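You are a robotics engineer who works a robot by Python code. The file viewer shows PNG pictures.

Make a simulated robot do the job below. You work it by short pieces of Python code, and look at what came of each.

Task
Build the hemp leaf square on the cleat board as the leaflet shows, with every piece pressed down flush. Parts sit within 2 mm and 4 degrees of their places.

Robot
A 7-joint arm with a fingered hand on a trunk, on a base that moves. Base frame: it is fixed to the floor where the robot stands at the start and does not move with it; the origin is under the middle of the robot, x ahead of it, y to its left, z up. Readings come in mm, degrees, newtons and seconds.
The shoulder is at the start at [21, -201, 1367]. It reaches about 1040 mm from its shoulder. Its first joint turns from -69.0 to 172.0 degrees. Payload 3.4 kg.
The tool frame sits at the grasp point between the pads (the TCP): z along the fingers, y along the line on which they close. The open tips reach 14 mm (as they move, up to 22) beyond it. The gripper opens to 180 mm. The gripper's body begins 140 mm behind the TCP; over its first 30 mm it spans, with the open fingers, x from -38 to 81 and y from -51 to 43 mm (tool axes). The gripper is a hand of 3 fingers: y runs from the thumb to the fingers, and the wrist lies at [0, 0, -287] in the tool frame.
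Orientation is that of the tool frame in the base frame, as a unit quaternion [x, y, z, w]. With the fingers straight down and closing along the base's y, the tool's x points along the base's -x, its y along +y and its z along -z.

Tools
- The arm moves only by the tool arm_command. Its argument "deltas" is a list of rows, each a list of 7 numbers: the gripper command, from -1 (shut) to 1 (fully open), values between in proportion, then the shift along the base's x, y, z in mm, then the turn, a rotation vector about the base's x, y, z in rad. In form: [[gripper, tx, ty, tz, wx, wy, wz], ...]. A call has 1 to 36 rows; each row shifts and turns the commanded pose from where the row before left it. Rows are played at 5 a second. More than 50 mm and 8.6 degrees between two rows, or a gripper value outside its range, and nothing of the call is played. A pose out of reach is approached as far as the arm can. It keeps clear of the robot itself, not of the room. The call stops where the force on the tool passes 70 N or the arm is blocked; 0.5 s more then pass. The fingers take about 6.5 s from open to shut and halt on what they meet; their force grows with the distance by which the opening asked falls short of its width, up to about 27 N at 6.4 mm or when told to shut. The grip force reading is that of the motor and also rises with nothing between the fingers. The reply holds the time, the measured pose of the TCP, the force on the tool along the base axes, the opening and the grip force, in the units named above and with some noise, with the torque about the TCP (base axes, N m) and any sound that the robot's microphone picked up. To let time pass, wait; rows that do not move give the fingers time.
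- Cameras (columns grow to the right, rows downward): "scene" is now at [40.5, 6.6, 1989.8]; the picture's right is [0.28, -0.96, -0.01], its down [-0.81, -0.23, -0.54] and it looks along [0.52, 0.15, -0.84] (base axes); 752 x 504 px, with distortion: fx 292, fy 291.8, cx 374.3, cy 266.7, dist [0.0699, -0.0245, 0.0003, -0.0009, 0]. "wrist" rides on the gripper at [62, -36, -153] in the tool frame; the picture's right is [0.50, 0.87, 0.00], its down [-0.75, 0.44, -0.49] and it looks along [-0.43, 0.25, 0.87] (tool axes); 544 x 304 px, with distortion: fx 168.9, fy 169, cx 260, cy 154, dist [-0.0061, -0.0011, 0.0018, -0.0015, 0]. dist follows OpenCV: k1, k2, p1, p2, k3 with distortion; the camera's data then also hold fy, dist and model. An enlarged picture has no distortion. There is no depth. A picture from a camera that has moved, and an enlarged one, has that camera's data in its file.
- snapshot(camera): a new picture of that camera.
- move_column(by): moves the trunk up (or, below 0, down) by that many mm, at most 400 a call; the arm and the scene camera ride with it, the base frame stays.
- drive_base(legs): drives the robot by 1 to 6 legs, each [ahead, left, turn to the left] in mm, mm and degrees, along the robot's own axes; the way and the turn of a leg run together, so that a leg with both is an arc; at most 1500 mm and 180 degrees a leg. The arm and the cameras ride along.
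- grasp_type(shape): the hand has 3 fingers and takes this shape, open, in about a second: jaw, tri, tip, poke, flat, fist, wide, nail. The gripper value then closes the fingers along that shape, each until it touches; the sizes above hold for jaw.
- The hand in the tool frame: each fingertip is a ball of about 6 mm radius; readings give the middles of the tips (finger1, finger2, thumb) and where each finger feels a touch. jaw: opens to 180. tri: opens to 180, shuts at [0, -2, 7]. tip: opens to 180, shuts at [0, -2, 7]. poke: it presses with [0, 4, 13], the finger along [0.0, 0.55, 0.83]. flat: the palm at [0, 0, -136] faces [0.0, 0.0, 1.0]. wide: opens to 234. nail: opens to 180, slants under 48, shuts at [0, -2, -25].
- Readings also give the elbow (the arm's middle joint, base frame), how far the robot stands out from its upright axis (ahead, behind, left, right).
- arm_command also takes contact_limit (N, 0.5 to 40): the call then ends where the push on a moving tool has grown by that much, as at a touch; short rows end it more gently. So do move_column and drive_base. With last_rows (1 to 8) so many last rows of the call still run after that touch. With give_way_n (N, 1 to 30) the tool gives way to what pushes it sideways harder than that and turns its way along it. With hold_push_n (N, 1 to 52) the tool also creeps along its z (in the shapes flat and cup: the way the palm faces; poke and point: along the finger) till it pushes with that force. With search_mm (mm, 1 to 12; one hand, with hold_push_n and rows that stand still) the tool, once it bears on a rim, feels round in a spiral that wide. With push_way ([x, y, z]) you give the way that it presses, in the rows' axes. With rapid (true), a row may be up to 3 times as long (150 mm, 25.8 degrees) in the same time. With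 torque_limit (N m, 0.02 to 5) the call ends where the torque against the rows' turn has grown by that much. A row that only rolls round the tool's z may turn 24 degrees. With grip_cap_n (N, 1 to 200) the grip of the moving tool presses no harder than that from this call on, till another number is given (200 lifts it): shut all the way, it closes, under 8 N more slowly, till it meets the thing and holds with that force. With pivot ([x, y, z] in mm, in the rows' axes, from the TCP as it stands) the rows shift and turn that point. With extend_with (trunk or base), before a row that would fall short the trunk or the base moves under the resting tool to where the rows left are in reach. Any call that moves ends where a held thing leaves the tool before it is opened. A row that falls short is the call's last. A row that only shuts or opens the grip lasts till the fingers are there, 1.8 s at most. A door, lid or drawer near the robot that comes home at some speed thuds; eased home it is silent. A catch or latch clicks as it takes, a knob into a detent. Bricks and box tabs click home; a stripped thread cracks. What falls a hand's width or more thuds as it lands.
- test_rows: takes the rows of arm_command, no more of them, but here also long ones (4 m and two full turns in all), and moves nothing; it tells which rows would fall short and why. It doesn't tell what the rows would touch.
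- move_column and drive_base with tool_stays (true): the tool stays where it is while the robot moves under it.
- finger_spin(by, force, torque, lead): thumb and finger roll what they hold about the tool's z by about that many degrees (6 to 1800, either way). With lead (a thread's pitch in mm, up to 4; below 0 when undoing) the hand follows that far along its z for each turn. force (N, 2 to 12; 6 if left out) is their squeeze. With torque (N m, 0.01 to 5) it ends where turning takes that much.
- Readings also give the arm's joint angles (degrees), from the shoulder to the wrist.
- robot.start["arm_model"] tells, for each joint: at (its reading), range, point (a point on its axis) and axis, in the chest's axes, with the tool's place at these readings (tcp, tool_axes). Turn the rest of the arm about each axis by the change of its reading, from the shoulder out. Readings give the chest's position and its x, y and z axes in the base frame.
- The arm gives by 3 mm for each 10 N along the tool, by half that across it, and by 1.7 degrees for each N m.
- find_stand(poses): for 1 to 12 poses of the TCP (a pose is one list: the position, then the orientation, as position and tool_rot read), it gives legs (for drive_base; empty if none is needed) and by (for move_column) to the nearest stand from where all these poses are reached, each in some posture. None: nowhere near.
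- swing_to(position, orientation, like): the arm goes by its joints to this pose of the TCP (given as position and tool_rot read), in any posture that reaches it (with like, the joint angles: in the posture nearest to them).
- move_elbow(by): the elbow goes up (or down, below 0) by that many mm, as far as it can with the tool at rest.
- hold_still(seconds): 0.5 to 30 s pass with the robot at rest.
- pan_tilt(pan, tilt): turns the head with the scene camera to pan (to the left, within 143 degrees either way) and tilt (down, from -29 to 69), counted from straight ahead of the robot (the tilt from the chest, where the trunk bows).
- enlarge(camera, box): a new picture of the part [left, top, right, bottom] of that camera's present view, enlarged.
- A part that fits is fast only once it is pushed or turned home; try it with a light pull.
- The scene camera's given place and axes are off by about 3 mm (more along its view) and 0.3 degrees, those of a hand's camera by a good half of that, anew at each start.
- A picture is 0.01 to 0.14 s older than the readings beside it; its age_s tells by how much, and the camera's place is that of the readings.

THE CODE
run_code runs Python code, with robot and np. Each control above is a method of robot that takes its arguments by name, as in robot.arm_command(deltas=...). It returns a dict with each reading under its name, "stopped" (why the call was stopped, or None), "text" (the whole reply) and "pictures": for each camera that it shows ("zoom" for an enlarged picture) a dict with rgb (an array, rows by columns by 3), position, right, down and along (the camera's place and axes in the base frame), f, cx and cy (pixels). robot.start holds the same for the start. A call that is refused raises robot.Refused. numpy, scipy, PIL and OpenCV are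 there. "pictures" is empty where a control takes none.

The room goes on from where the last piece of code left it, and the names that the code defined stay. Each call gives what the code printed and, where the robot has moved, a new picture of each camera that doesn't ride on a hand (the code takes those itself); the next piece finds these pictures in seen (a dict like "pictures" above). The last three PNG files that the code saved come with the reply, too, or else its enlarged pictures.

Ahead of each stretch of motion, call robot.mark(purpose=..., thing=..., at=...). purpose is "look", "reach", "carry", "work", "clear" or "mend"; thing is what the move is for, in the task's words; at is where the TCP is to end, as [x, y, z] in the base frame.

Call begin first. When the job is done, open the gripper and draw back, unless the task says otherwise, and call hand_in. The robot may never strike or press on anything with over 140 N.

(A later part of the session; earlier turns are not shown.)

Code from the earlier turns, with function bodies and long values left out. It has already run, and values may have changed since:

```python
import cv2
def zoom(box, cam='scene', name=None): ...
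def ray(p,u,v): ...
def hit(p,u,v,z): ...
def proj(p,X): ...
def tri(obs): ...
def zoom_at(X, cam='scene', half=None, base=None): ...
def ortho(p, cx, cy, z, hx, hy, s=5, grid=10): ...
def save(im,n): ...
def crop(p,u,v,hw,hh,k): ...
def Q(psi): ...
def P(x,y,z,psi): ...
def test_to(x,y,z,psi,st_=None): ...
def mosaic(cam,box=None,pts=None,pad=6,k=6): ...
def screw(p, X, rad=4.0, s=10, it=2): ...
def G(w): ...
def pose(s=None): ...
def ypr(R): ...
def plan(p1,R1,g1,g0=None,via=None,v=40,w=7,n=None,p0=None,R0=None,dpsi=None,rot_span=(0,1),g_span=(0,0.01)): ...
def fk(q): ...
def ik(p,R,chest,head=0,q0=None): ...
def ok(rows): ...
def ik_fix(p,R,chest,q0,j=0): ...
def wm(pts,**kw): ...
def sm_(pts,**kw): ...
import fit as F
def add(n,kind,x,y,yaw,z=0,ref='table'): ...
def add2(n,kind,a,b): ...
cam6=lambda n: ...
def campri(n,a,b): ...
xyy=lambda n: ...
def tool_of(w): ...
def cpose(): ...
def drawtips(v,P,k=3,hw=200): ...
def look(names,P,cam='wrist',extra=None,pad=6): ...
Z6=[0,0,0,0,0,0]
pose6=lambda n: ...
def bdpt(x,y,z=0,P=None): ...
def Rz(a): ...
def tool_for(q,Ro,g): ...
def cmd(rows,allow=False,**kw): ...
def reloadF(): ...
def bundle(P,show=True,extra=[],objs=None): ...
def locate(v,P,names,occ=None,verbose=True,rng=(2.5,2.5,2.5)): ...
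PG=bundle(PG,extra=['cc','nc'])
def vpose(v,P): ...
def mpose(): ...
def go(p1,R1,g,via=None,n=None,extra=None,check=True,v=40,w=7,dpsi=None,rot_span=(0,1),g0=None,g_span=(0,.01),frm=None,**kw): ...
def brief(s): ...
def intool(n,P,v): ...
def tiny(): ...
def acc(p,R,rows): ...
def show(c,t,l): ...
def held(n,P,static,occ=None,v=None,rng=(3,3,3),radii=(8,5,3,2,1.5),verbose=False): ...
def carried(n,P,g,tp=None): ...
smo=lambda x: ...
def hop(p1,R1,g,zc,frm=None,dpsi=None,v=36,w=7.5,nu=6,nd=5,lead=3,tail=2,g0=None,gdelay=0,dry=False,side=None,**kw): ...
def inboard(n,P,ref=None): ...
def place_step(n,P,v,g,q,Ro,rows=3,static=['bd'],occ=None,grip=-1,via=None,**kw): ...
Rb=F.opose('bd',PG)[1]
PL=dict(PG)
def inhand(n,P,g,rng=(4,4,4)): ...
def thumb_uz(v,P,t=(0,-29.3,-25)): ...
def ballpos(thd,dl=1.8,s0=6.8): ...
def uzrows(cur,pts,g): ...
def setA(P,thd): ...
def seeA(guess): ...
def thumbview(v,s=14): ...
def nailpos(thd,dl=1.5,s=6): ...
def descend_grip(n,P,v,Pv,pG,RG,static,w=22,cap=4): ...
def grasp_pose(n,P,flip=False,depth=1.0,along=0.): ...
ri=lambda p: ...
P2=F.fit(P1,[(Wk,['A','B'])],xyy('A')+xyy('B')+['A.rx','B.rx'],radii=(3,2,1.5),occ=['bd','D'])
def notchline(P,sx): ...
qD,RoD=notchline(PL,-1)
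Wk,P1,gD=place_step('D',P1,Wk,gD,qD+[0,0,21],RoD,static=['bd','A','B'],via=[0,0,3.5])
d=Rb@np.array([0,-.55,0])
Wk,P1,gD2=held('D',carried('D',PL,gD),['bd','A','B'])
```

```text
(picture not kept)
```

```python
Sk=look(['bd','D'],P1,'scene'); P2=locate(Sk,P1,['bd'],occ=['A','B','D'],verbose=False)
P2=F.fit(P2,[(Wk,['A','B','D','bd']),(Sk,['A','B','D','bd'])],xyy('A')+xyy('B')+['A.rx','B.rx']+pose6('D')+cam6(Wk['id'])+cam6(Sk['id']),radii=(4,3,2,1.5),prior={**campri(Wk['id'],.8,.08),**campri(Sk['id'],.8,.08)},verbose=False)
for n in 'ABD': inboard(n,P2)
def tob(X): return Rb.T@(np.array(X)-bdpt(0,0,0))
def joints(P,n,sx):
    q,M=F.opose(n,P)
    for low,s in (('A',1),('B',-1)):
        ql,Ml=F.opose(low,P); c=max([ql+Ml@[t*53.04,0,0] for t in (1,-1)],key=lambda x:sx*(Rb.T@x)[0])
        print(low,'notch floor',tob(c+Ml@[0,0,11.8]),'top',tob(c+Ml@[0,0,23.5]),'|',n,'mouth',tob(q+M@[s*53.04,0,0]),'roof',tob(q+M@[s*53.04,0,11.7]))
joints(P2,'D',-1)
u,v=proj(Wk,bdpt(-53,-53,20)); u2,v2=proj(Sk,bdpt(-53,0,20))
save(np.hstack([crop(Wk,u,v,90,130,3),crop(Sk,u2,v2,110,130,3)]),'a.png')
```

```text
A in board: bottom centre [  0.33 -53.96   0.32] yaw,pitch,roll [ 0.22  0.02 -2.42]
B in board: bottom centre [-0.48 52.35  0.28] yaw,pitch,roll [-179.66   -0.09    1.52]
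D in board: bottom centre [-52.8   -1.12   7.87] yaw,pitch,roll [-89.19  -4.29   0.12]
A notch floor [-52.71 -53.66  12.13] top [-52.7  -53.17  23.82] | D mouth [-52.05 -54.01  11.83] roof [-52.09 -53.14  23.5 ]
B notch floor [-53.5   52.35  12.16] top [-53.49  52.66  23.85] | D mouth [-53.54  51.76   3.9 ] roof [-53.58  52.64  15.57]
at 115 s; pictures: a.png
```

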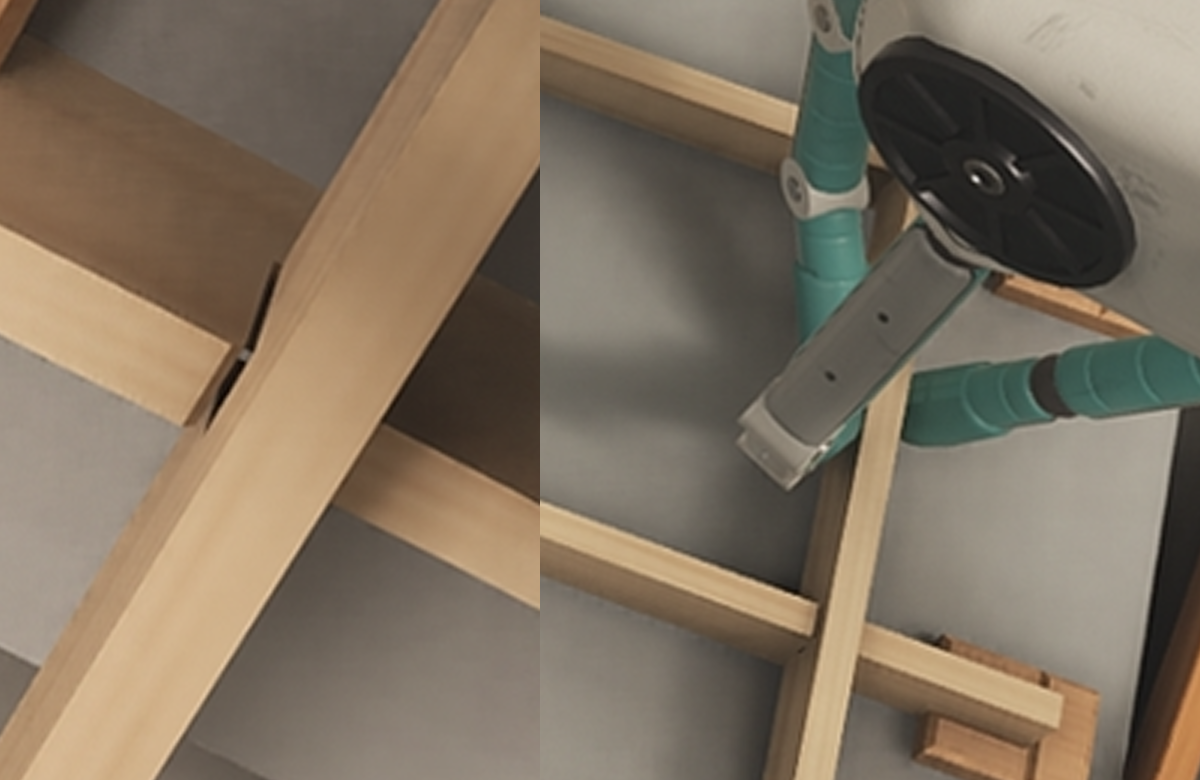

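```python
d=Rb@np.array([-.5,.7,0])
cmd([[-1,d[0],d[1],-0.3,0,0,np.radians(-.7)]]+[[-1,0,0,-z,0,0,0] for z in (1,1.5,2,2,1.5)],contact_limit=4,allow=True)
def seejoint(n,P,g,sx,others):
    v=look([n,'bd'],P); s=look(['bd',n],P,'scene')
    P=locate(v,P,['bd'],occ=others+[n],verbose=False); P=locate(s,P,['bd'],occ=others+[n],verbose=False)
    best=[]
    for ry in (-5,-3.5,-2,-1,0,1,2,3.5,5):
        Q_=dict(P); Q_[n+'.ry']=ry; d,sc=F.search(v,Q_,[n],rng=(1.5,1.5,4),step=.5,blur=1.5,occ=others)
        for k,x in zip('xyz',d): Q_[n+'.'+k]+=x
        best.append((sc+F.search(s,Q_,[n],rng=(0,0,0),blur=1.2,occ=others)[1],Q_))
    P=max(best,key=lambda x:x[0])[1]
    P=F.fit(P,[(v,[n]),(s,[n])],pose6(n),radii=(6,4,2),occ=others,verbose=False)
    al=others+[n,'bd']
    P=F.fit(P,[(v,al),(s,al)],sum([xyy(o)+[o+'.rx'] for o in others],[])+pose6(n)+cam6(v['id'])+cam6(s['id']),radii=(4,3,2,1.5),prior={**campri(v['id'],.8,.08),**campri(s['id'],.8,.08)},verbose=False)
    for o in others+[n]: inboard(o,P)
    joints(P,n,sx); return v,s,P,intool(n,P,v)
Wk,Sk,P1,gD2=seejoint('D',carried('D',PL,gD2),gD2,-1,['A','B']); tiny()
```

```text
t 116.8 pos [502.8, -159.0, 899.5] ypr [-5.74 -3.38  1.32] F [0.2, -0.7, -0.4] w 6.2 gf 3.6 tips [[2.9, 5.3, 7.0], [-6.0, 5.4, 6.9], [-0.5, -11.2, 7.0]] stop stopped in row 5: the force on the tool changed by as much as was asked; the commanded pose now lies on the row's line, as far along as the tool got {'touch': [[2.2, 2.3, 6.6], [-4.0, 2.0, 7.0], [-0.3, -6.7, 6.5]]}
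A in board: bottom centre [ -0.22 -53.52   0.32] yaw,pitch,roll [-0.06  0.02 -3.4 ]
B in board: bottom centre [-0.42 52.9   0.28] yaw,pitch,roll [179.99  -0.09   3.04]
D in board: bottom centre [-51.97  -0.97  11.23] yaw,pitch,roll [-90.31  -1.18  -0.06]
A notch floor [-53.26 -52.77  12.12] top [-53.25 -52.07  23.8 ] | D mouth [-52.26 -54.    12.32] roof [-52.24 -53.76  24.02]
B notch floor [-53.44  53.54  12.15] top [-53.42  54.16  23.83] | D mouth [-51.69  52.06  10.13] roof [-51.68  52.3   21.83]
D top centre in tool [-1.93 -2.53 -8.44] axis [-57.26  -0.62  -2.  ] up [  2.04  -3.44 -57.16]
at 117 s; pictures: scene, t.png
```

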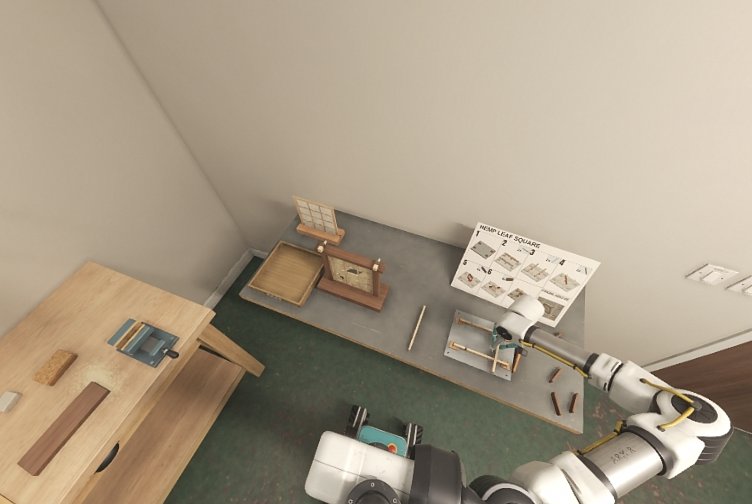

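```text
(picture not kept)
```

```python
def score(vs,P,names,occ): return sum(F.search(v,P,names,rng=(0,0,0),blur=.8,occ=occ)[1] for v in vs)
Pb=locate(Sk,locate(Wk,P2,['bd'],occ=['A','B','D'],verbose=False),['bd'],occ=['A','B','D'],verbose=False)
res=[]
for z in (1,4,6,8):
  for ry in (-6,-4,-2,0):
    Q_=dict(Pb); Q_['D.z']=11.58+z; Q_['D.ry']=ry
    d,sc=F.search(Wk,Q_,['D'],rng=(2,2,0),step=.25,blur=1.5,occ=['A','B']); Q_['D.x']+=d[0]; Q_['D.y']+=d[1]
    Q_=F.fit(Q_,[(Wk,['D']),(Sk,['D'])],pose6('D'),radii=(8,5,3,2),occ=['A','B'],verbose=False)
    res.append((score([Wk,Sk],Q_,['D'],['A','B']),Q_))
res.sort(key=lambda x:-x[0])
for s_,Q_ in res[:3]: print(s_,end=' '); inboard('D',Q_)
P1=res[0][1]
save(np.hstack([F.overlay(Wk,P1,['D'],1,occ=['A','B'],pad=60)]),'a.png'); save(F.overlay(Sk,P1,['D'],3,occ=['A','B'],pad=40),'b.png')
```

```text
1.4094137088402423 D in board: bottom centre [-53.13   0.15   8.14] yaw,pitch,roll [-89.72  -4.55  -0.29]
1.4074553201959974 D in board: bottom centre [-53.13   0.15   8.14] yaw,pitch,roll [-89.72  -4.56  -0.29]
1.4074259193529308 D in board: bottom centre [-53.13   0.15   8.14] yaw,pitch,roll [-89.72  -4.56  -0.29]
at 117 s; pictures: a.png, b.png
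```

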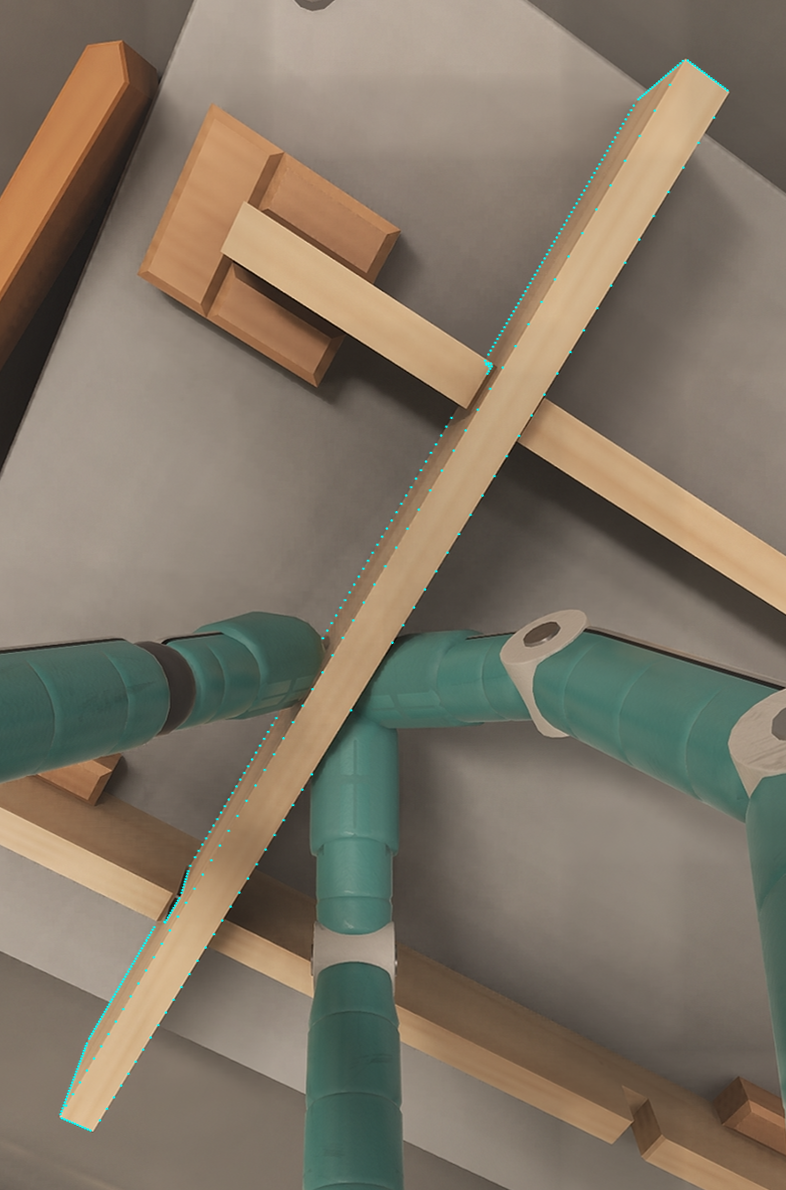

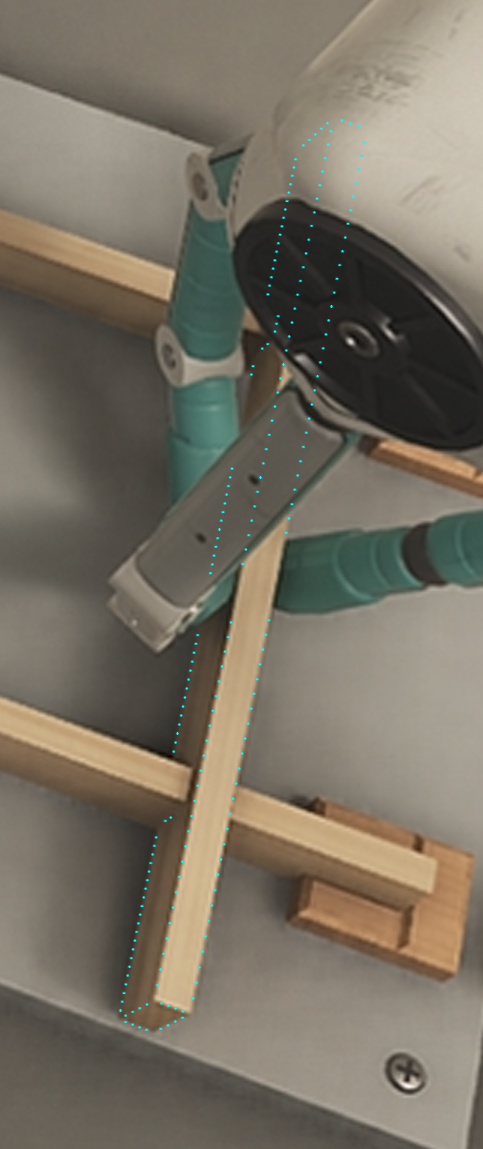

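```python
al=['A','B','D','bd']
P1['A.rx']=-3.;P1['B.rx']=3.
P1=F.fit(P1,[(Wk,['A','B']),(Sk,['A','B'])],xyy('A')+xyy('B')+['A.rx','B.rx'],radii=(8,5,3,2),occ=al,verbose=False)
P1=F.fit(P1,[(Wk,al),(Sk,al)],xyy('A')+xyy('B')+['A.rx','B.rx']+pose6('D')+cam6(Wk['id'])+cam6(Sk['id']),radii=(3,2,1.5),prior={**campri(Wk['id'],.8,.08),**campri(Sk['id'],.8,.08)},verbose=False)
for n in 'ABD': inboard(n,P1)
joints(P1,'D',-1); intool('D',P1,Wk)
u,v=proj(F.corrected(Wk,P1),bdpt(-53,-53,20)); save(crop(Wk,u,v,60,60,7),'a.png')
```

```text
A in board: bottom centre [ -0.22 -53.52   0.32] yaw,pitch,roll [-0.06  0.02 -3.4 ]
B in board: bottom centre [-0.42 52.9   0.28] yaw,pitch,roll [179.99  -0.09   3.05]
D in board: bottom centre [-53.13   0.14   8.08] yaw,pitch,roll [-89.72  -4.54  -0.27]
A notch floor [-53.26 -52.77  12.12] top [-53.25 -52.07  23.8 ] | D mouth [-52.88 -52.73  12.28] roof [-52.83 -51.8   23.94]
B notch floor [-53.44  53.54  12.15] top [-53.42  54.16  23.83] | D mouth [-53.39  53.02   3.89] roof [-53.34  53.94  15.55]
D top centre in tool [ 0.51 -3.41 -5.13] axis [-57.05  -0.25  -5.38] up [  5.39  -3.23 -56.95]
at 117 s; pictures: a.png
```

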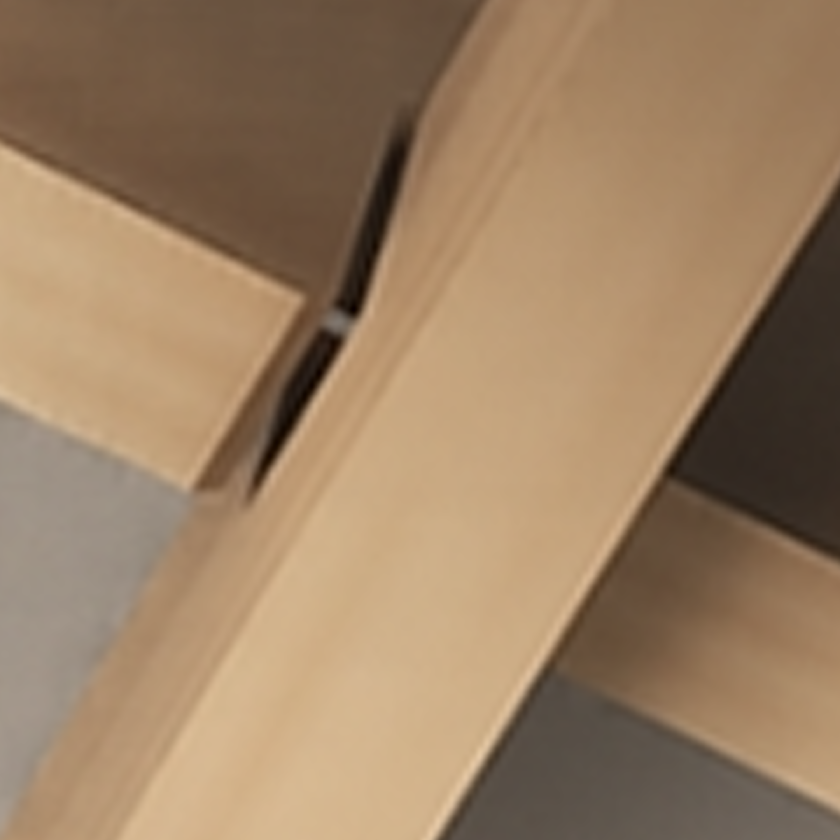

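```python
d=Rb@np.array([-.8,0,0])
cmd([[-1,d[0],d[1],0.3,0,0,np.radians(-.5)]]+[[-1,0,0,-z,0,0,0] for z in (.5,1,1.5,2,2,2)],contact_limit=4,allow=True)
def seejoint(n,P,sx,others,zs=(0.3,2,4,6,8,10,12),rys=(-5,-2.5,0,2.5,5)):
    v=look([n,'bd'],P); s=look(['bd',n],P,'scene'); al=others+[n,'bd']
    P=locate(v,P,['bd'],occ=al,verbose=False); P=locate(s,P,['bd'],occ=al,verbose=False); res=[]
    for z in zs:
      for ry in rys:
        Q_=dict(P); Q_[n+'.z']=P['bd.z']-P['table']+z; Q_[n+'.ry']=ry
        d,sc=F.search(v,Q_,[n],rng=(2.4,2.4,0),step=.3,blur=1.5,occ=others); Q_[n+'.x']+=d[0]; Q_[n+'.y']+=d[1]
        Q_=F.fit(Q_,[(v,[n]),(s,[n])],pose6(n),radii=(8,4,2),occ=others,verbose=False)
        res.append((score([v,s],Q_,[n],others),Q_))
    P=max(res,key=lambda x:x[0])[1]
    fr=sum([xyy(o)+[o+'.rx'] for o in others],[])
    P=F.fit(P,[(v,others),(s,others)],fr,radii=(8,5,3,2),occ=al,verbose=False)
    P=F.fit(P,[(v,al),(s,al)],fr+pose6(n)+cam6(v['id'])+cam6(s['id']),radii=(3,2,1.5),prior={**campri(v['id'],.8,.08),**campri(s['id'],.8,.08)},verbose=False)
    for o in others+[n]: inboard(o,P)
    joints(P,n,sx); return v,s,P,intool(n,P,v)
Wk,Sk,P1,gD2=seejoint('D',P1,-1,['A','B']); tiny()
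```

```text
t 118.7 pos [503.1, -159.1, 892.8] ypr [-6.19 -3.28  0.87] F [-1.7, 0.3, 1.2] w 6.6 gf 3.9 tips [[2.9, 5.3, 7.0], [-6.0, 5.4, 6.9], [-0.5, -11.2, 7.0]] stop None {'touch': [[1.5, 2.7, 7.0], [-4.0, 2.3, 6.9], [-0.1, -7.2, 7.6]]}
A in board: bottom centre [ -0.4  -52.89   0.32] yaw,pitch,roll [-0.09  0.02  0.  ]
B in board: bottom centre [-0.08 53.26  0.28] yaw,pitch,roll [179.97  -0.09   0.08]
D in board: bottom centre [-53.39   0.38   0.26] yaw,pitch,roll [-90.24  -0.05   0.1 ]
A notch floor [-53.43 -52.81  12.14] top [-53.43 -52.81  23.84] | D mouth [-53.62 -52.66   0.31] roof [-53.64 -52.65  12.01]
B notch floor [-53.1   53.31  12.16] top [-53.08  53.32  23.86] | D mouth [-53.17  53.42   0.22] roof [-53.19  53.43  11.92]
D top centre in tool [-0.29 -3.43 -5.35] axis [-57.3    0.    -0.52] up [  0.52  -3.38 -57.2 ]
at 119 s; pictures: scene, t.png
```

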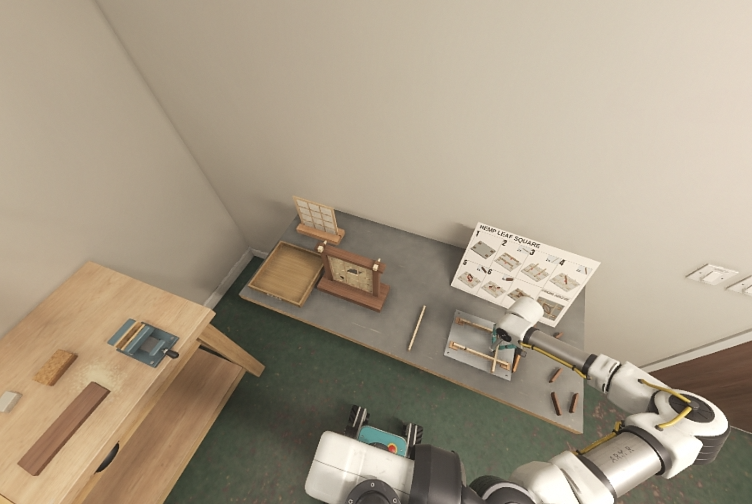

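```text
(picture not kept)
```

```python
for n in 'ABD':
    for k in pose6(n): PL[k]=P1[k]
robot.mark(purpose='clear',thing='first cross strip with notches down',at=ri(mpose()[0]+[0,0,30]))
cmd([[G(28)]+Z6])
pC,RC=grasp_pose('C',PL)
robot.mark(purpose='reach',thing='second cross strip with notches down',at=ri(pC))
hop(pC+[0,0,20],RC,G(28),930,nu=5,nd=4,tail=1)
Wk=look(['C'],PL); P1=locate(Wk,PL,['C']); intool('C',P1,Wk)
gC=descend_grip('C',PL,Wk,P1,pC,RC,[])
qC,RoC=notchline(PL,1); pT,RT=tool_for(qC,RoC,gC); print(tob(qC),np.degrees(RoC.as_rotvec()[2])-PG['bd.yaw'])
robot.mark(purpose='carry',thing='second cross strip with notches down',at=ri(pT))
hop(pT+[0,0,28],RT,-1,935,frm=(pC,RC),nu=6,lead=5,nd=3,tail=1,v=30)
Wk,P1,gC=held('C',carried('C',PL,gC),['bd','A','B','D']); inboard('C',P1)
save(F.overlay(Wk,P1,['C','D','A','B','bd'],.5),'a.png')
```

```text
t 120.2 pos [502.8, -159.5, 892.5] ypr [-6.31 -3.28  0.87] F [0.22, 0.22, 0.33] w 27.4 gf 0.0 tips [[17.5, 10.8, 7.0], [-17.8, 10.2, 8.5], [-0.2, -19.9, 8.1]] stop None {}
t 124.0 pos [499.8, 142.7, 904.7] ypr [-7.22 -0.09  0.35] F [0.2, 0.6, 0.4] w 28.2 gf 0.1 tips [[17.5, 10.9, 7.3], [-17.3, 9.8, 7.2], [-0.2, -19.9, 8.1]] stop None {}
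  err [-0.01  0.3  -0.47] [-0.06  0.34 -0.22] q [88.9, 25.3, -115.3, 110.1, 79.6, -66.5, 4.1]
n 332 rms 0.182 W45.0=1.19(0.17) W45.1=1.35(0.21) W45.2=-0.88(0.09) W45.3=-0.02(0.05) W45.4=0.02(0.04) W45.5=-0.03(0.02)
C top centre in tool [ 0.21 -4.95 20.09] axis [-57.3    0.17  -0.3 ] up [  0.3   -0.06 -57.3 ]
t 125.3 pos [499.3, 140.5, 883.4] ypr [-6.54  0.23 -0.01] F [-0.7, 0.2, 1.0] w 23.0 gf 0.0 tips [[14.8, 9.0, 6.5], [-14.0, 9.1, 6.9], [0.5, -16.4, 6.8]] stop None {}
  err [-0.16 -0.37 -1.57] [ 0.2  -0.02  0.42] q [86.8, 25.1, -116.3, 108.9, 77.0, -65.0, 3.9]
C top centre in tool [ 0.87 -3.81 -1.37] axis [-57.3   -0.37   0.01] up [ -0.01   0.17 -57.3 ]
  residual [-0.81  0.28  0.35]
t 127.3 pos [498.3, 142.6, 883.9] ypr [-6.54  0.23 -0.01] F [0.11, -0.07, -0.08] w 8.1 gf 4.2 tips [[3.5, 3.4, 6.9], [-7.3, 5.8, 5.9], [-0.2, -11.9, 6.8]] stop None {'touch': [[2.9, 0.3, 7.3], [-5.3, 1.8, 7.0], [0.2, -7.9, 7.0]]}
span 106.23206331073395
[52.82  0.15  0.3 ] -90.18662598253093
t 131.0 pos [514.2, -52.7, 924.6] ypr [-6.19 -0.24 -0.22] F [0.5, 0.1, -0.4] w 10.2 gf 4.4 tips [[3.4, 3.1, 5.8], [-7.2, 4.4, 5.3], [0.0, -13.9, 6.4]] stop None {'touch': [[3.3, -1.3, 5.9], [-6.0, -0.2, 6.2], [-0.1, -8.4, 7.5]]}
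  err [-1.74 -0.31 -0.75] [-0.25 -0.21 -0.04] q [93.7, 49.0, -119.2, 115.2, 79.7, -65.4, -16.1]
n 328 rms 0.108 C.x=514.82(0.04) C.y=-55.88(0.03) C.z=40.75(0.18) C.yaw=-6.04(0.03) C.rx=3.35(0.06) C.ry=0.36(0.17)
C top centre in tool [-0.68 -4.96 -2.64] axis [-57.3    0.06   0.54] up [ -0.54  -3.55 -57.19]
C in board: bottom centre [53.56  1.04 29.17] yaw,pitch,roll [-90.07   0.36   3.35]
at 131 s; pictures: scene, a.png
```

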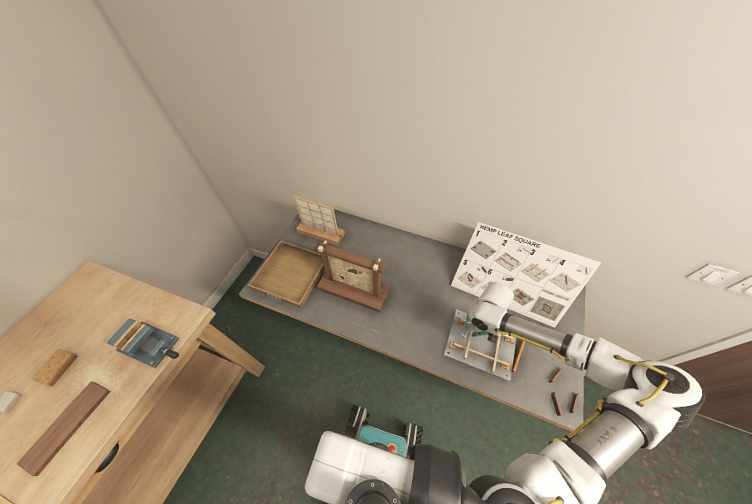

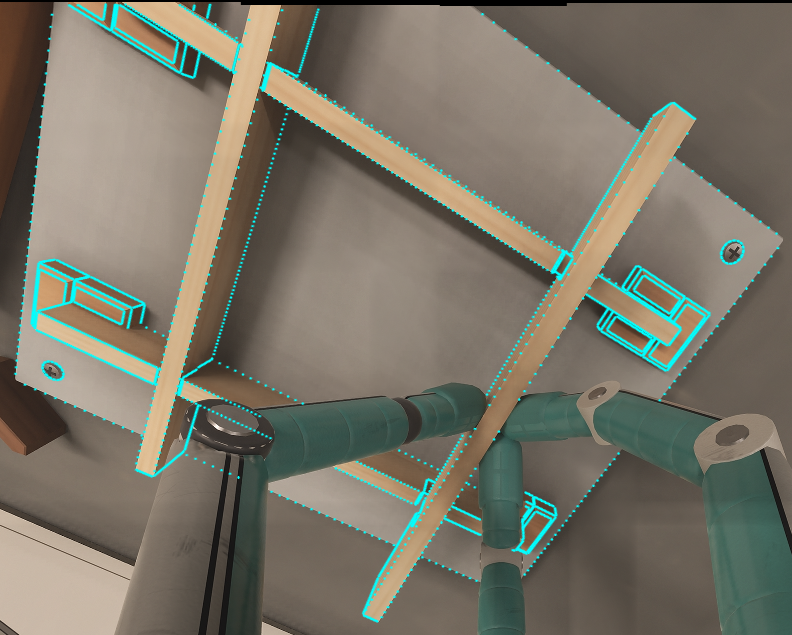

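```python
P2=F.fit(P1,[(Wk,['A','B','D'])],xyy('A')+xyy('B')+xyy('D'),radii=(3,2,1.5),occ=['bd','C'],verbose=False)
for n in 'ABD':
    inboard(n,P2)
    for k in pose6(n): PL[k]=P2[k]
qC,RoC=notchline(PL,1)
Wk,P1,gC=place_step('C',P1,Wk,gC,qC+[0,0,14.2],RoC,static=['bd','A','B','D'],rows=5,via=[0,0,14],contact_limit=3,allow=True)
def refine(n,P,v,others,free_others=True):
    s=look(['bd',n],P,'scene'); al=others+[n,'bd']; P=locate(s,P,['bd'],occ=al,verbose=False)
    fr=sum([xyy(o) for o in others],[]) if free_others else []
    P=F.fit(P,[(v,al),(s,al)],fr+pose6(n)+cam6(v['id'])+cam6(s['id']),radii=(3,2,1.5),prior={**campri(v['id'],.8,.08),**campri(s['id'],.8,.08)},verbose=False)
    for o in (others if free_others else [])+[n]: inboard(o,P)
    return s,P,intool(n,P,v)
Sk,P1,gC=refine('C',P1,Wk,['A','B','D']); joints(P1,'C',1); tiny()
```

```text
A in board: bottom centre [ -0.42 -52.88   0.32] yaw,pitch,roll [-0.07  0.02  0.  ]
B in board: bottom centre [-0.41 53.27  0.28] yaw,pitch,roll [179.98  -0.09   0.08]
D in board: bottom centre [-53.61   0.4    0.26] yaw,pitch,roll [-89.98  -0.05   0.1 ]
span 106.23724162444547
t 132.4 pos [516.4, -53.1, 908.6] ypr [-5.97 -3.45 -0.16] F [-0.2, 0.0, 0.0] w 10.3 gf 3.9 tips [[3.8, 3.5, 6.9], [-7.2, 4.4, 5.3], [-0.1, -11.3, 7.7]] stop None {'touch': [[1.9, 1.2, 5.9], None, [0.5, -7.6, 7.6]]}
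  err [ 1.15 -0.34 -0.71] [ 0.17 -0.03  0.02] q [92.3, 46.3, -120.2, 113.8, 77.3, -66.7, -13.7]
n 323 rms 0.133 C.x=517.30(0.06) C.y=-56.90(0.03) C.z=26.05(0.23) C.yaw=-6.00(0.03) C.rx=-0.22(0.07) C.ry=-1.04(0.21)
C top centre in tool [-0.49 -4.31 -2.67] axis [-57.3    0.03  -0.44] up [  0.44  -3.18 -57.21]
C in board: bottom centre [52.8  -1.53 14.47] yaw,pitch,roll [-90.02  -1.04  -0.22]
A in board: bottom centre [ -0.44 -52.88   0.32] yaw,pitch,roll [-0.06  0.02  0.  ]
B in board: bottom centre [-0.39 53.25  0.28] yaw,pitch,roll [179.97  -0.09   0.08]
D in board: bottom centre [-53.63   0.27   0.26] yaw,pitch,roll [-90.01  -0.05   0.1 ]
C in board: bottom centre [52.81 -1.54 14.44] yaw,pitch,roll [-90.02  -1.05  -0.23]
C top centre in tool [-0.49 -4.31 -2.67] axis [-57.3    0.03  -0.44] up [  0.44  -3.18 -57.21]
A notch floor [ 52.61 -52.94  12.1 ] top [ 52.61 -52.94  23.8 ] | C mouth [ 52.79 -54.57  15.41] roof [ 52.84 -54.36  27.11]
B notch floor [52.66 53.23 11.99] top [52.68 53.25 23.69] | C mouth [52.83 51.49 13.47] roof [52.88 51.71 25.16]
at 132 s; pictures: scene, t.png
```

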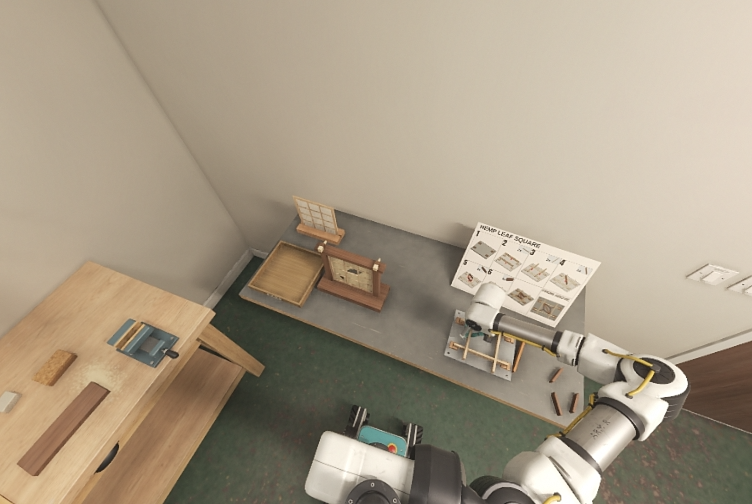

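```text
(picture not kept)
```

```python
Wk,P1,gC=place_step('C',P1,Wk,gC,qC+[0,0,10.3],RoC,static=['bd','A','B','D'],rows=4,via=[0,0,4.5],contact_limit=3,allow=True)
Sk,P1,gC=refine('C',P1,Wk,['A','B','D']); joints(P1,'C',1); tiny()
```

```text
t 134.0 pos [513.8, -54.3, 904.3] ypr [-5.97 -3.17  0.85] F [0.5, -0.1, 1.0] w 8.5 gf 3.7 tips [[3.8, 3.5, 6.9], [-6.3, 5.4, 5.9], [-0.1, -11.3, 7.7]] stop None {'touch': [[2.1, 1.3, 7.6], [-4.0, 1.5, 7.4], [-0.1, -7.9, 6.8]]}
  err [-1.34 -0.83 -0.45] [-0.1   0.08  0.09] q [92.0, 46.1, -120.0, 112.9, 78.5, -66.7, -14.8]
n 308 rms 0.113 C.x=515.58(0.06) C.y=-57.25(0.03) C.z=22.14(0.20) C.yaw=-6.32(0.03) C.rx=0.49(0.06) C.ry=-1.58(0.20)
C top centre in tool [-0.21 -4.1  -2.3 ] axis [-57.26  -0.4   -2.04] up [  2.06  -3.74 -57.14]
C in board: bottom centre [52.27  0.14 10.56] yaw,pitch,roll [-90.35  -1.58   0.49]
A in board: bottom centre [ -0.45 -52.82   0.32] yaw,pitch,roll [-0.01  0.02  0.  ]
B in board: bottom centre [-0.44 53.28  0.28] yaw,pitch,roll [179.99  -0.09   0.08]
D in board: bottom centre [-53.54   0.28   0.26] yaw,pitch,roll [-90.02  -0.05   0.1 ]
C in board: bottom centre [52.32  0.14 10.55] yaw,pitch,roll [-90.34  -1.51   0.44]
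C top centre in tool [-0.27 -4.11 -2.39] axis [-57.27  -0.38  -1.95] up [  1.97  -3.76 -57.14]
A notch floor [ 52.59 -52.84  12.1 ] top [ 52.6  -52.84  23.8 ] | C mouth [ 52.   -52.89  11.94] roof [ 51.91 -52.58  23.64]
B notch floor [52.61 53.28 11.99] top [52.63 53.3  23.69] | C mouth [52.63 53.16  9.16] roof [52.54 53.46 20.85]
at 134 s; pictures: scene, t.png
```

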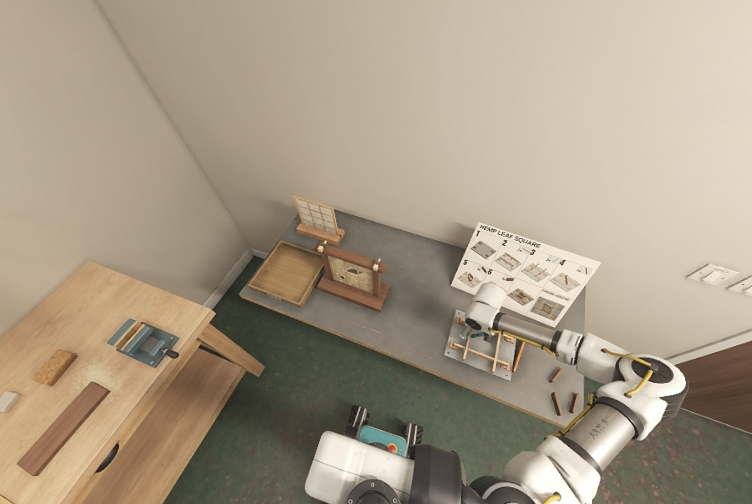

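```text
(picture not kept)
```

```python
d=Rb@np.array([.7,0,0])
cmd([[-1,d[0],d[1],0.3,0,0,np.radians(.6)]]+[[-1,0,0,-z,0,0,0] for z in (.5,1,1.5,2,2.5,2.2,1.5)],contact_limit=3,allow=True)
Wk,Sk,P1,gC2=seejoint('C',P1,1,['A','B','D']); tiny()
```

```text
t 135.8 pos [513.3, -53.3, 901.5] ypr [-5.51 -3.18  0.73] F [0.8, 0.9, 0.2] w 8.4 gf 3.9 tips [[3.8, 3.5, 6.9], [-5.4, 3.1, 6.1], [-0.1, -11.3, 7.7]] stop stopped in row 7: the force on the tool changed by as much as was asked; the commanded pose now lies on the row's line, as far along as the tool got {'touch': [[1.3, 0.9, 6.7], None, [0.3, -7.9, 7.5]]}
A in board: bottom centre [ -0.43 -53.19   0.32] yaw,pitch,roll [-0.05  0.02 -1.93]
B in board: bottom centre [-0.51 53.01  0.28] yaw,pitch,roll [179.96  -0.09   1.54]
D in board: bottom centre [-53.64  -0.08   0.26] yaw,pitch,roll [-89.97  -0.05   0.03]
C in board: bottom centre [52.1   0.09  8.94] yaw,pitch,roll [-90.6   -3.73  -0.02]
A notch floor [ 52.62 -52.84  12.09] top [ 52.62 -52.45  23.79] | C mouth [ 51.55 -52.84  12.39] roof [ 51.56 -52.08  24.06]
B notch floor [52.55 53.29 11.99] top [52.57 53.6  23.68] | C mouth [52.65 53.01  5.49] roof [52.66 53.77 17.16]
C top centre in tool [ 0.31 -4.21 -4.46] axis [-57.13  -1.25  -4.16] up [  4.23  -3.2  -57.05]
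at 136 s; pictures: scene, t.png
```

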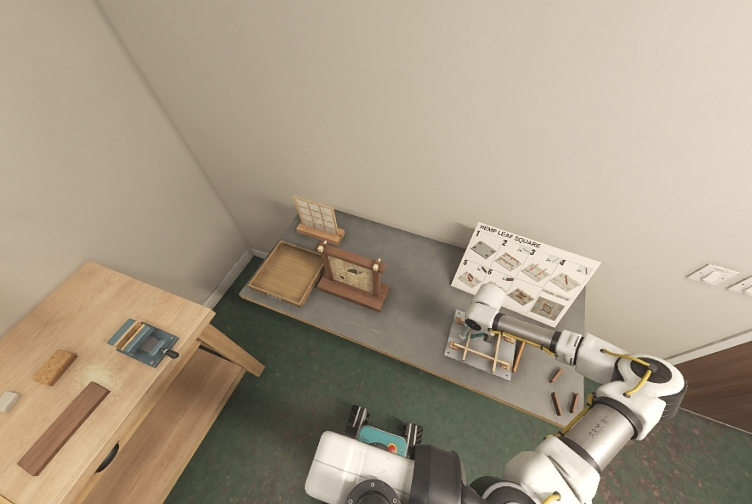

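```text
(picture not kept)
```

```python
d=Rb@np.array([.8,0,0])
cmd([[-1,d[0]/2,d[1]/2,0.5,0,0,np.radians(.5)],[-1,d[0]/2,d[1]/2,0,0,0,np.radians(.5)]])
Wk,Sk,P1,gC2=seejoint('C',P1,1,['A','B','D'],zs=(6,8,10),rys=(-5,-2.5,0)); tiny()
```

```text
t 136.5 pos [513.9, -52.6, 902.9] ypr [-4.47 -3.17  0.93] F [0.6, -0.5, -0.2] w 8.4 gf 3.9 tips [[3.8, 3.5, 6.9], [-5.4, 3.1, 6.1], [-0.1, -11.3, 7.7]] stop None {'touch': [[2.0, 1.2, 6.4], None, [-0.1, -7.7, 6.8]]}
A in board: bottom centre [  0.37 -53.04   0.32] yaw,pitch,roll [-0.01  0.02  0.03]
B in board: bottom centre [-0.06 52.63  0.28] yaw,pitch,roll [-179.99   -0.09    1.4 ]
D in board: bottom centre [-52.86   0.1    0.26] yaw,pitch,roll [-89.94  -0.05  -0.08]
C in board: bottom centre [53.55  0.14  9.75] yaw,pitch,roll [-89.98  -3.24  -0.38]
A notch floor [ 53.41 -53.05  12.1 ] top [ 53.42 -53.06  23.8 ] | C mouth [ 53.57 -52.82  12.75] roof [ 53.65 -52.16  24.43]
B notch floor [53.   52.93 11.99] top [53.02 53.21 23.69] | C mouth [53.54 53.09  6.75] roof [53.61 53.75 18.43]
C top centre in tool [ 0.3  -4.2  -4.36] axis [-57.15  -1.65  -3.78] up [  3.86  -2.76 -57.1 ]
at 137 s; pictures: scene, t.png
```

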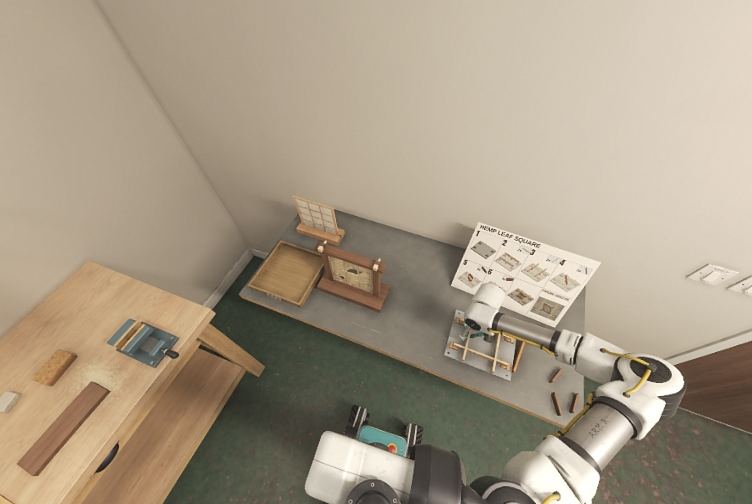

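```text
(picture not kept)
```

```python
d=Rb@np.array([-.1,0,0])
cmd([[-1,d[0],d[1],-.8,0,0,0]]+[[-1,0,0,-z,0,0,0] for z in (1.2,2,2.5,2.2,1.6)],contact_limit=3,allow=True)
Wk,Sk,P1,gC2=seejoint('C',P1,1,['A','B','D'],zs=(.3,3,6,9),rys=(-4,-2,0)); tiny()
```

```text
t 138.1 pos [513.9, -53.6, 893.4] ypr [-4.36 -3.18  0.92] F [0.9, -0.4, 0.5] w 8.4 gf 3.8 tips [[3.3, 3.8, 6.4], [-5.4, 3.1, 6.1], [-0.1, -11.3, 7.7]] stop None {'touch': [[1.9, 0.7, 7.5], None, [0.2, -8.5, 7.3]]}
A in board: bottom centre [  0.34 -52.88   0.32] yaw,pitch,roll [-0.02  0.02 -0.16]
B in board: bottom centre [ 0.37 52.88  0.28] yaw,pitch,roll [179.99  -0.09   1.4 ]
D in board: bottom centre [-52.85   0.06   0.26] yaw,pitch,roll [-89.97  -0.05  -0.04]
C in board: bottom centre [53.33  0.41  0.97] yaw,pitch,roll [-90.07  -0.44  -0.12]
A notch floor [ 53.38 -52.87  12.1 ] top [ 53.38 -52.84  23.8 ] | C mouth [ 53.27 -52.62   1.37] roof [ 53.3  -52.53  13.07]
B notch floor [53.43 53.15 11.99] top [53.45 53.44 23.69] | C mouth [53.39 53.45  0.56] roof [53.42 53.54 12.26]
C top centre in tool [-0.38 -4.21 -4.55] axis [-57.27  -1.64  -0.9 ] up [  0.99  -3.09 -57.21]
at 138 s; pictures: scene, t.png
```

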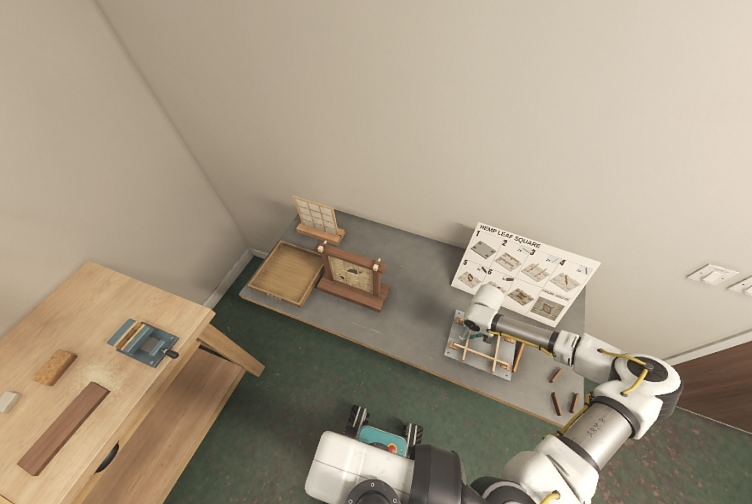

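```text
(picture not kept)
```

```python
d=Rb@np.array([-.3,-.3,0])
cmd([[-1,d[0],d[1],-1.2,0,0,0],[-1,0,0,-1.2,0,0,0]])
Wk,Sk,P1,gC2=seejoint('C',P1,1,['A','B','D'],zs=(.3,),rys=(0,))
assert tob(F.opose('C',P1)[0])[2]<.6
for n in 'ABCD':
    for k in pose6(n): PL[k]=P1[k]
robot.mark(purpose='clear',thing='second cross strip with notches down',at=ri(mpose()[0]+[0,0,30]))
cmd([[G(26)]+Z6])
pG,RG=grasp_pose('dg',PL,depth=-3)
robot.mark(purpose='reach',thing='diagonal piece',at=ri(pG))
hop(pG+[0,0,18],RG,G(26),925,nu=5,nd=3,tail=1)
Wk=look(['dg','k1','h1','A','B','C','D','h2'],PL); P1=locate(Wk,PL,['bd','dg'],occ=list('ABCD')); intool('dg',P1,Wk)
save(cv2.resize(Wk['rgb'],None,fx=.6,fy=.6,interpolation=cv2.INTER_AREA),'a.png')
```

```text
t 138.7 pos [513.6, -52.4, 892.3] ypr [-4.36 -3.18  0.92] F [1.5, 0.6, 3.0] w 8.5 gf 3.6 tips [[3.3, 3.8, 6.4], [-5.4, 3.1, 6.1], [-0.1, -11.3, 7.7]] stop None {'touch': [[2.1, 0.3, 6.4], None, [-0.1, -8.0, 7.3]]}
A in board: bottom centre [  0.3  -52.91   0.32] yaw,pitch,roll [-0.03  0.02 -0.15]
B in board: bottom centre [ 0.41 52.77  0.28] yaw,pitch,roll [179.99  -0.09   1.48]
D in board: bottom centre [-52.86  -0.02   0.26] yaw,pitch,roll [-90.    -0.05  -0.09]
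C in board: bottom centre [53.26  0.41  0.38] yaw,pitch,roll [-90.02  -0.09  -0.04]
A notch floor [ 53.35 -52.91  12.1 ] top [ 53.35 -52.88  23.8 ] | C mouth [ 53.24 -52.63   0.46] roof [ 53.25 -52.61  12.16]
B notch floor [53.47 53.06 11.99] top [53.49 53.36 23.68] | C mouth [53.29 53.45  0.29] roof [53.29 53.47 11.99]
C top centre in tool [-0.43 -4.26 -5.17] axis [-57.28  -1.57  -0.48] up [  0.57  -3.17 -57.21]
t 140.1 pos [513.3, -53.1, 888.5] ypr [-4.36 -3.18  0.92] F [0.27, 0.26, 0.91] w 26.2 gf 0.0 tips [[15.7, 10.1, 7.0], [-16.1, 8.8, 7.2], [-0.7, -19.4, 7.1]] stop None {}
t 143.0 pos [498.3, -239.7, 908.3] ypr [-14.82   0.     0.  ] F [0.9, -0.4, -0.1] w 26.2 gf 0.0 tips [[15.7, 10.1, 7.0], [-16.1, 8.8, 7.2], [-0.7, -19.4, 7.1]] stop None {}
  err [-1.54  0.67  1.37] [ 0.02 -0.03  0.32] q [93.7, 67.2, -120.7, 108.7, 81.6, -63.8, -32.1]
n 1370 rms 0.274 W60.0=-0.52(0.04) W60.1=0.48(0.09) W60.2=-0.28(0.05) W60.3=0.00(0.02) W60.4=0.03(0.01) W60.5=-0.06(0.01)
dg top centre in tool [-0.82 -4.51 23.18] axis [-57.3   -0.33   0.05] up [ -0.05   0.06 -57.3 ]
at 143 s; pictures: scene, a.png
```

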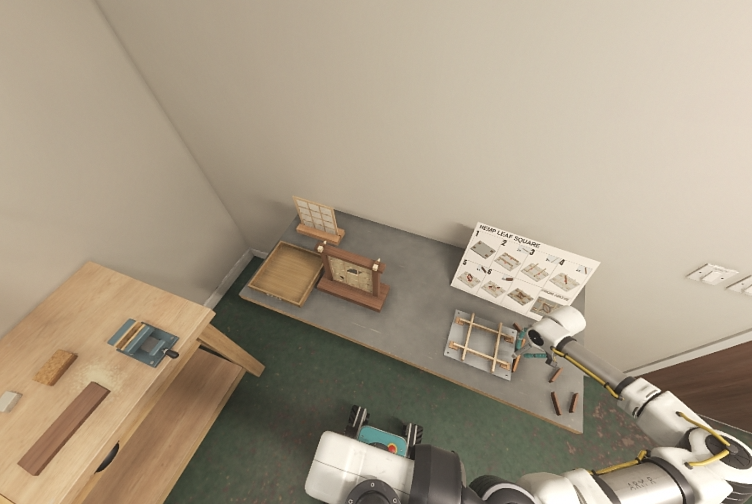

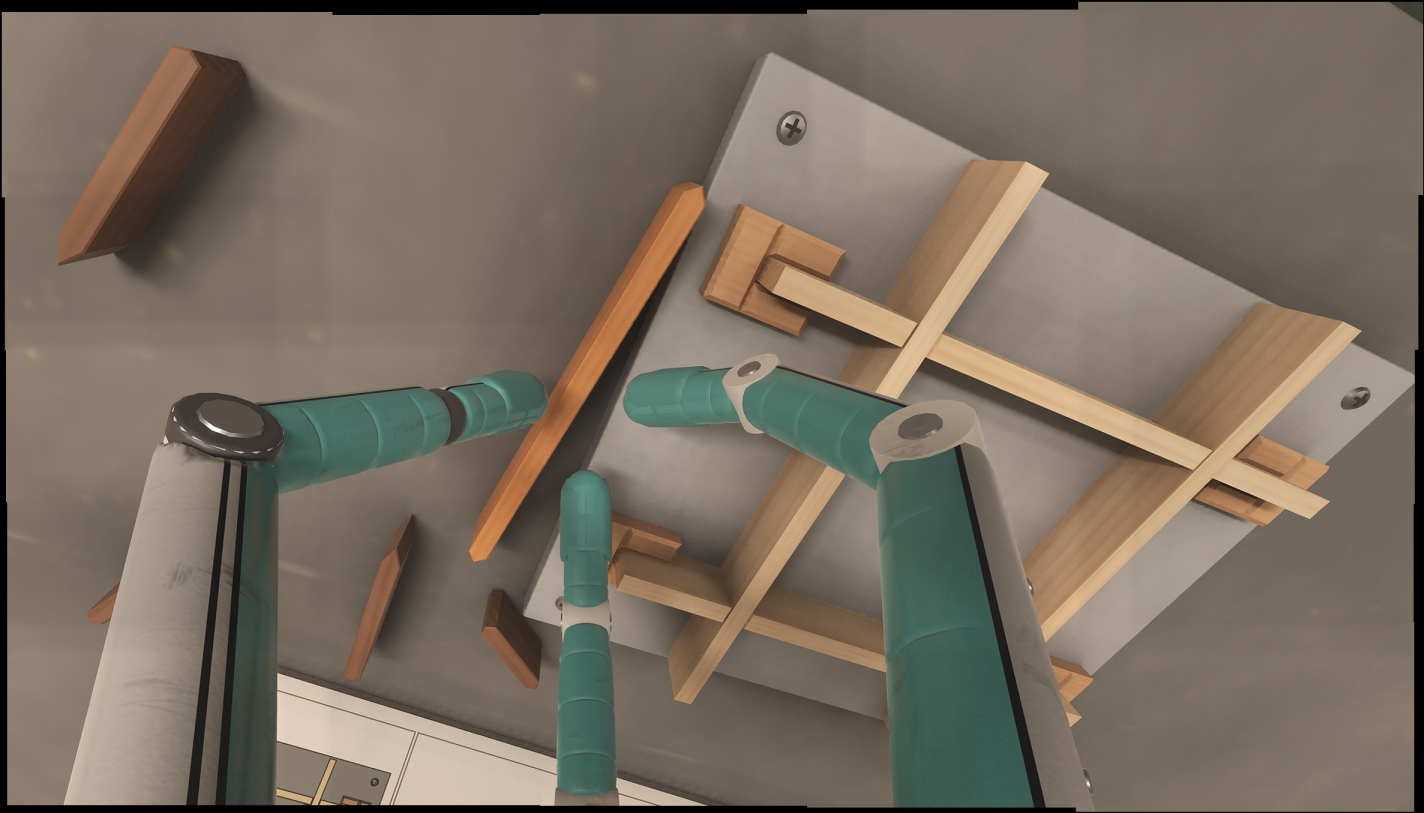

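```python
def br(im,g=.65): return (255*(im/255.)**g).astype(np.uint8)
Wdg=Wk; Pdg=P1
save(br(np.vstack([np.hstack([crop(Wk,345,125,80,60,5),crop(Wk,165,395,80,60,5)]),np.hstack([crop(Wk,1145,345,50,60,5),crop(Wk,850,1030,60,60,5),crop(Wk,665,905,50,60,5)])])),'a.png')
vc=F.corrected(Wk,P1); save(br(ortho(vc,466,-372.8,886.3,42,30,s=12,grid=0)),'b.png')
```

```text
at 143 s; pictures: a.png, b.png
```

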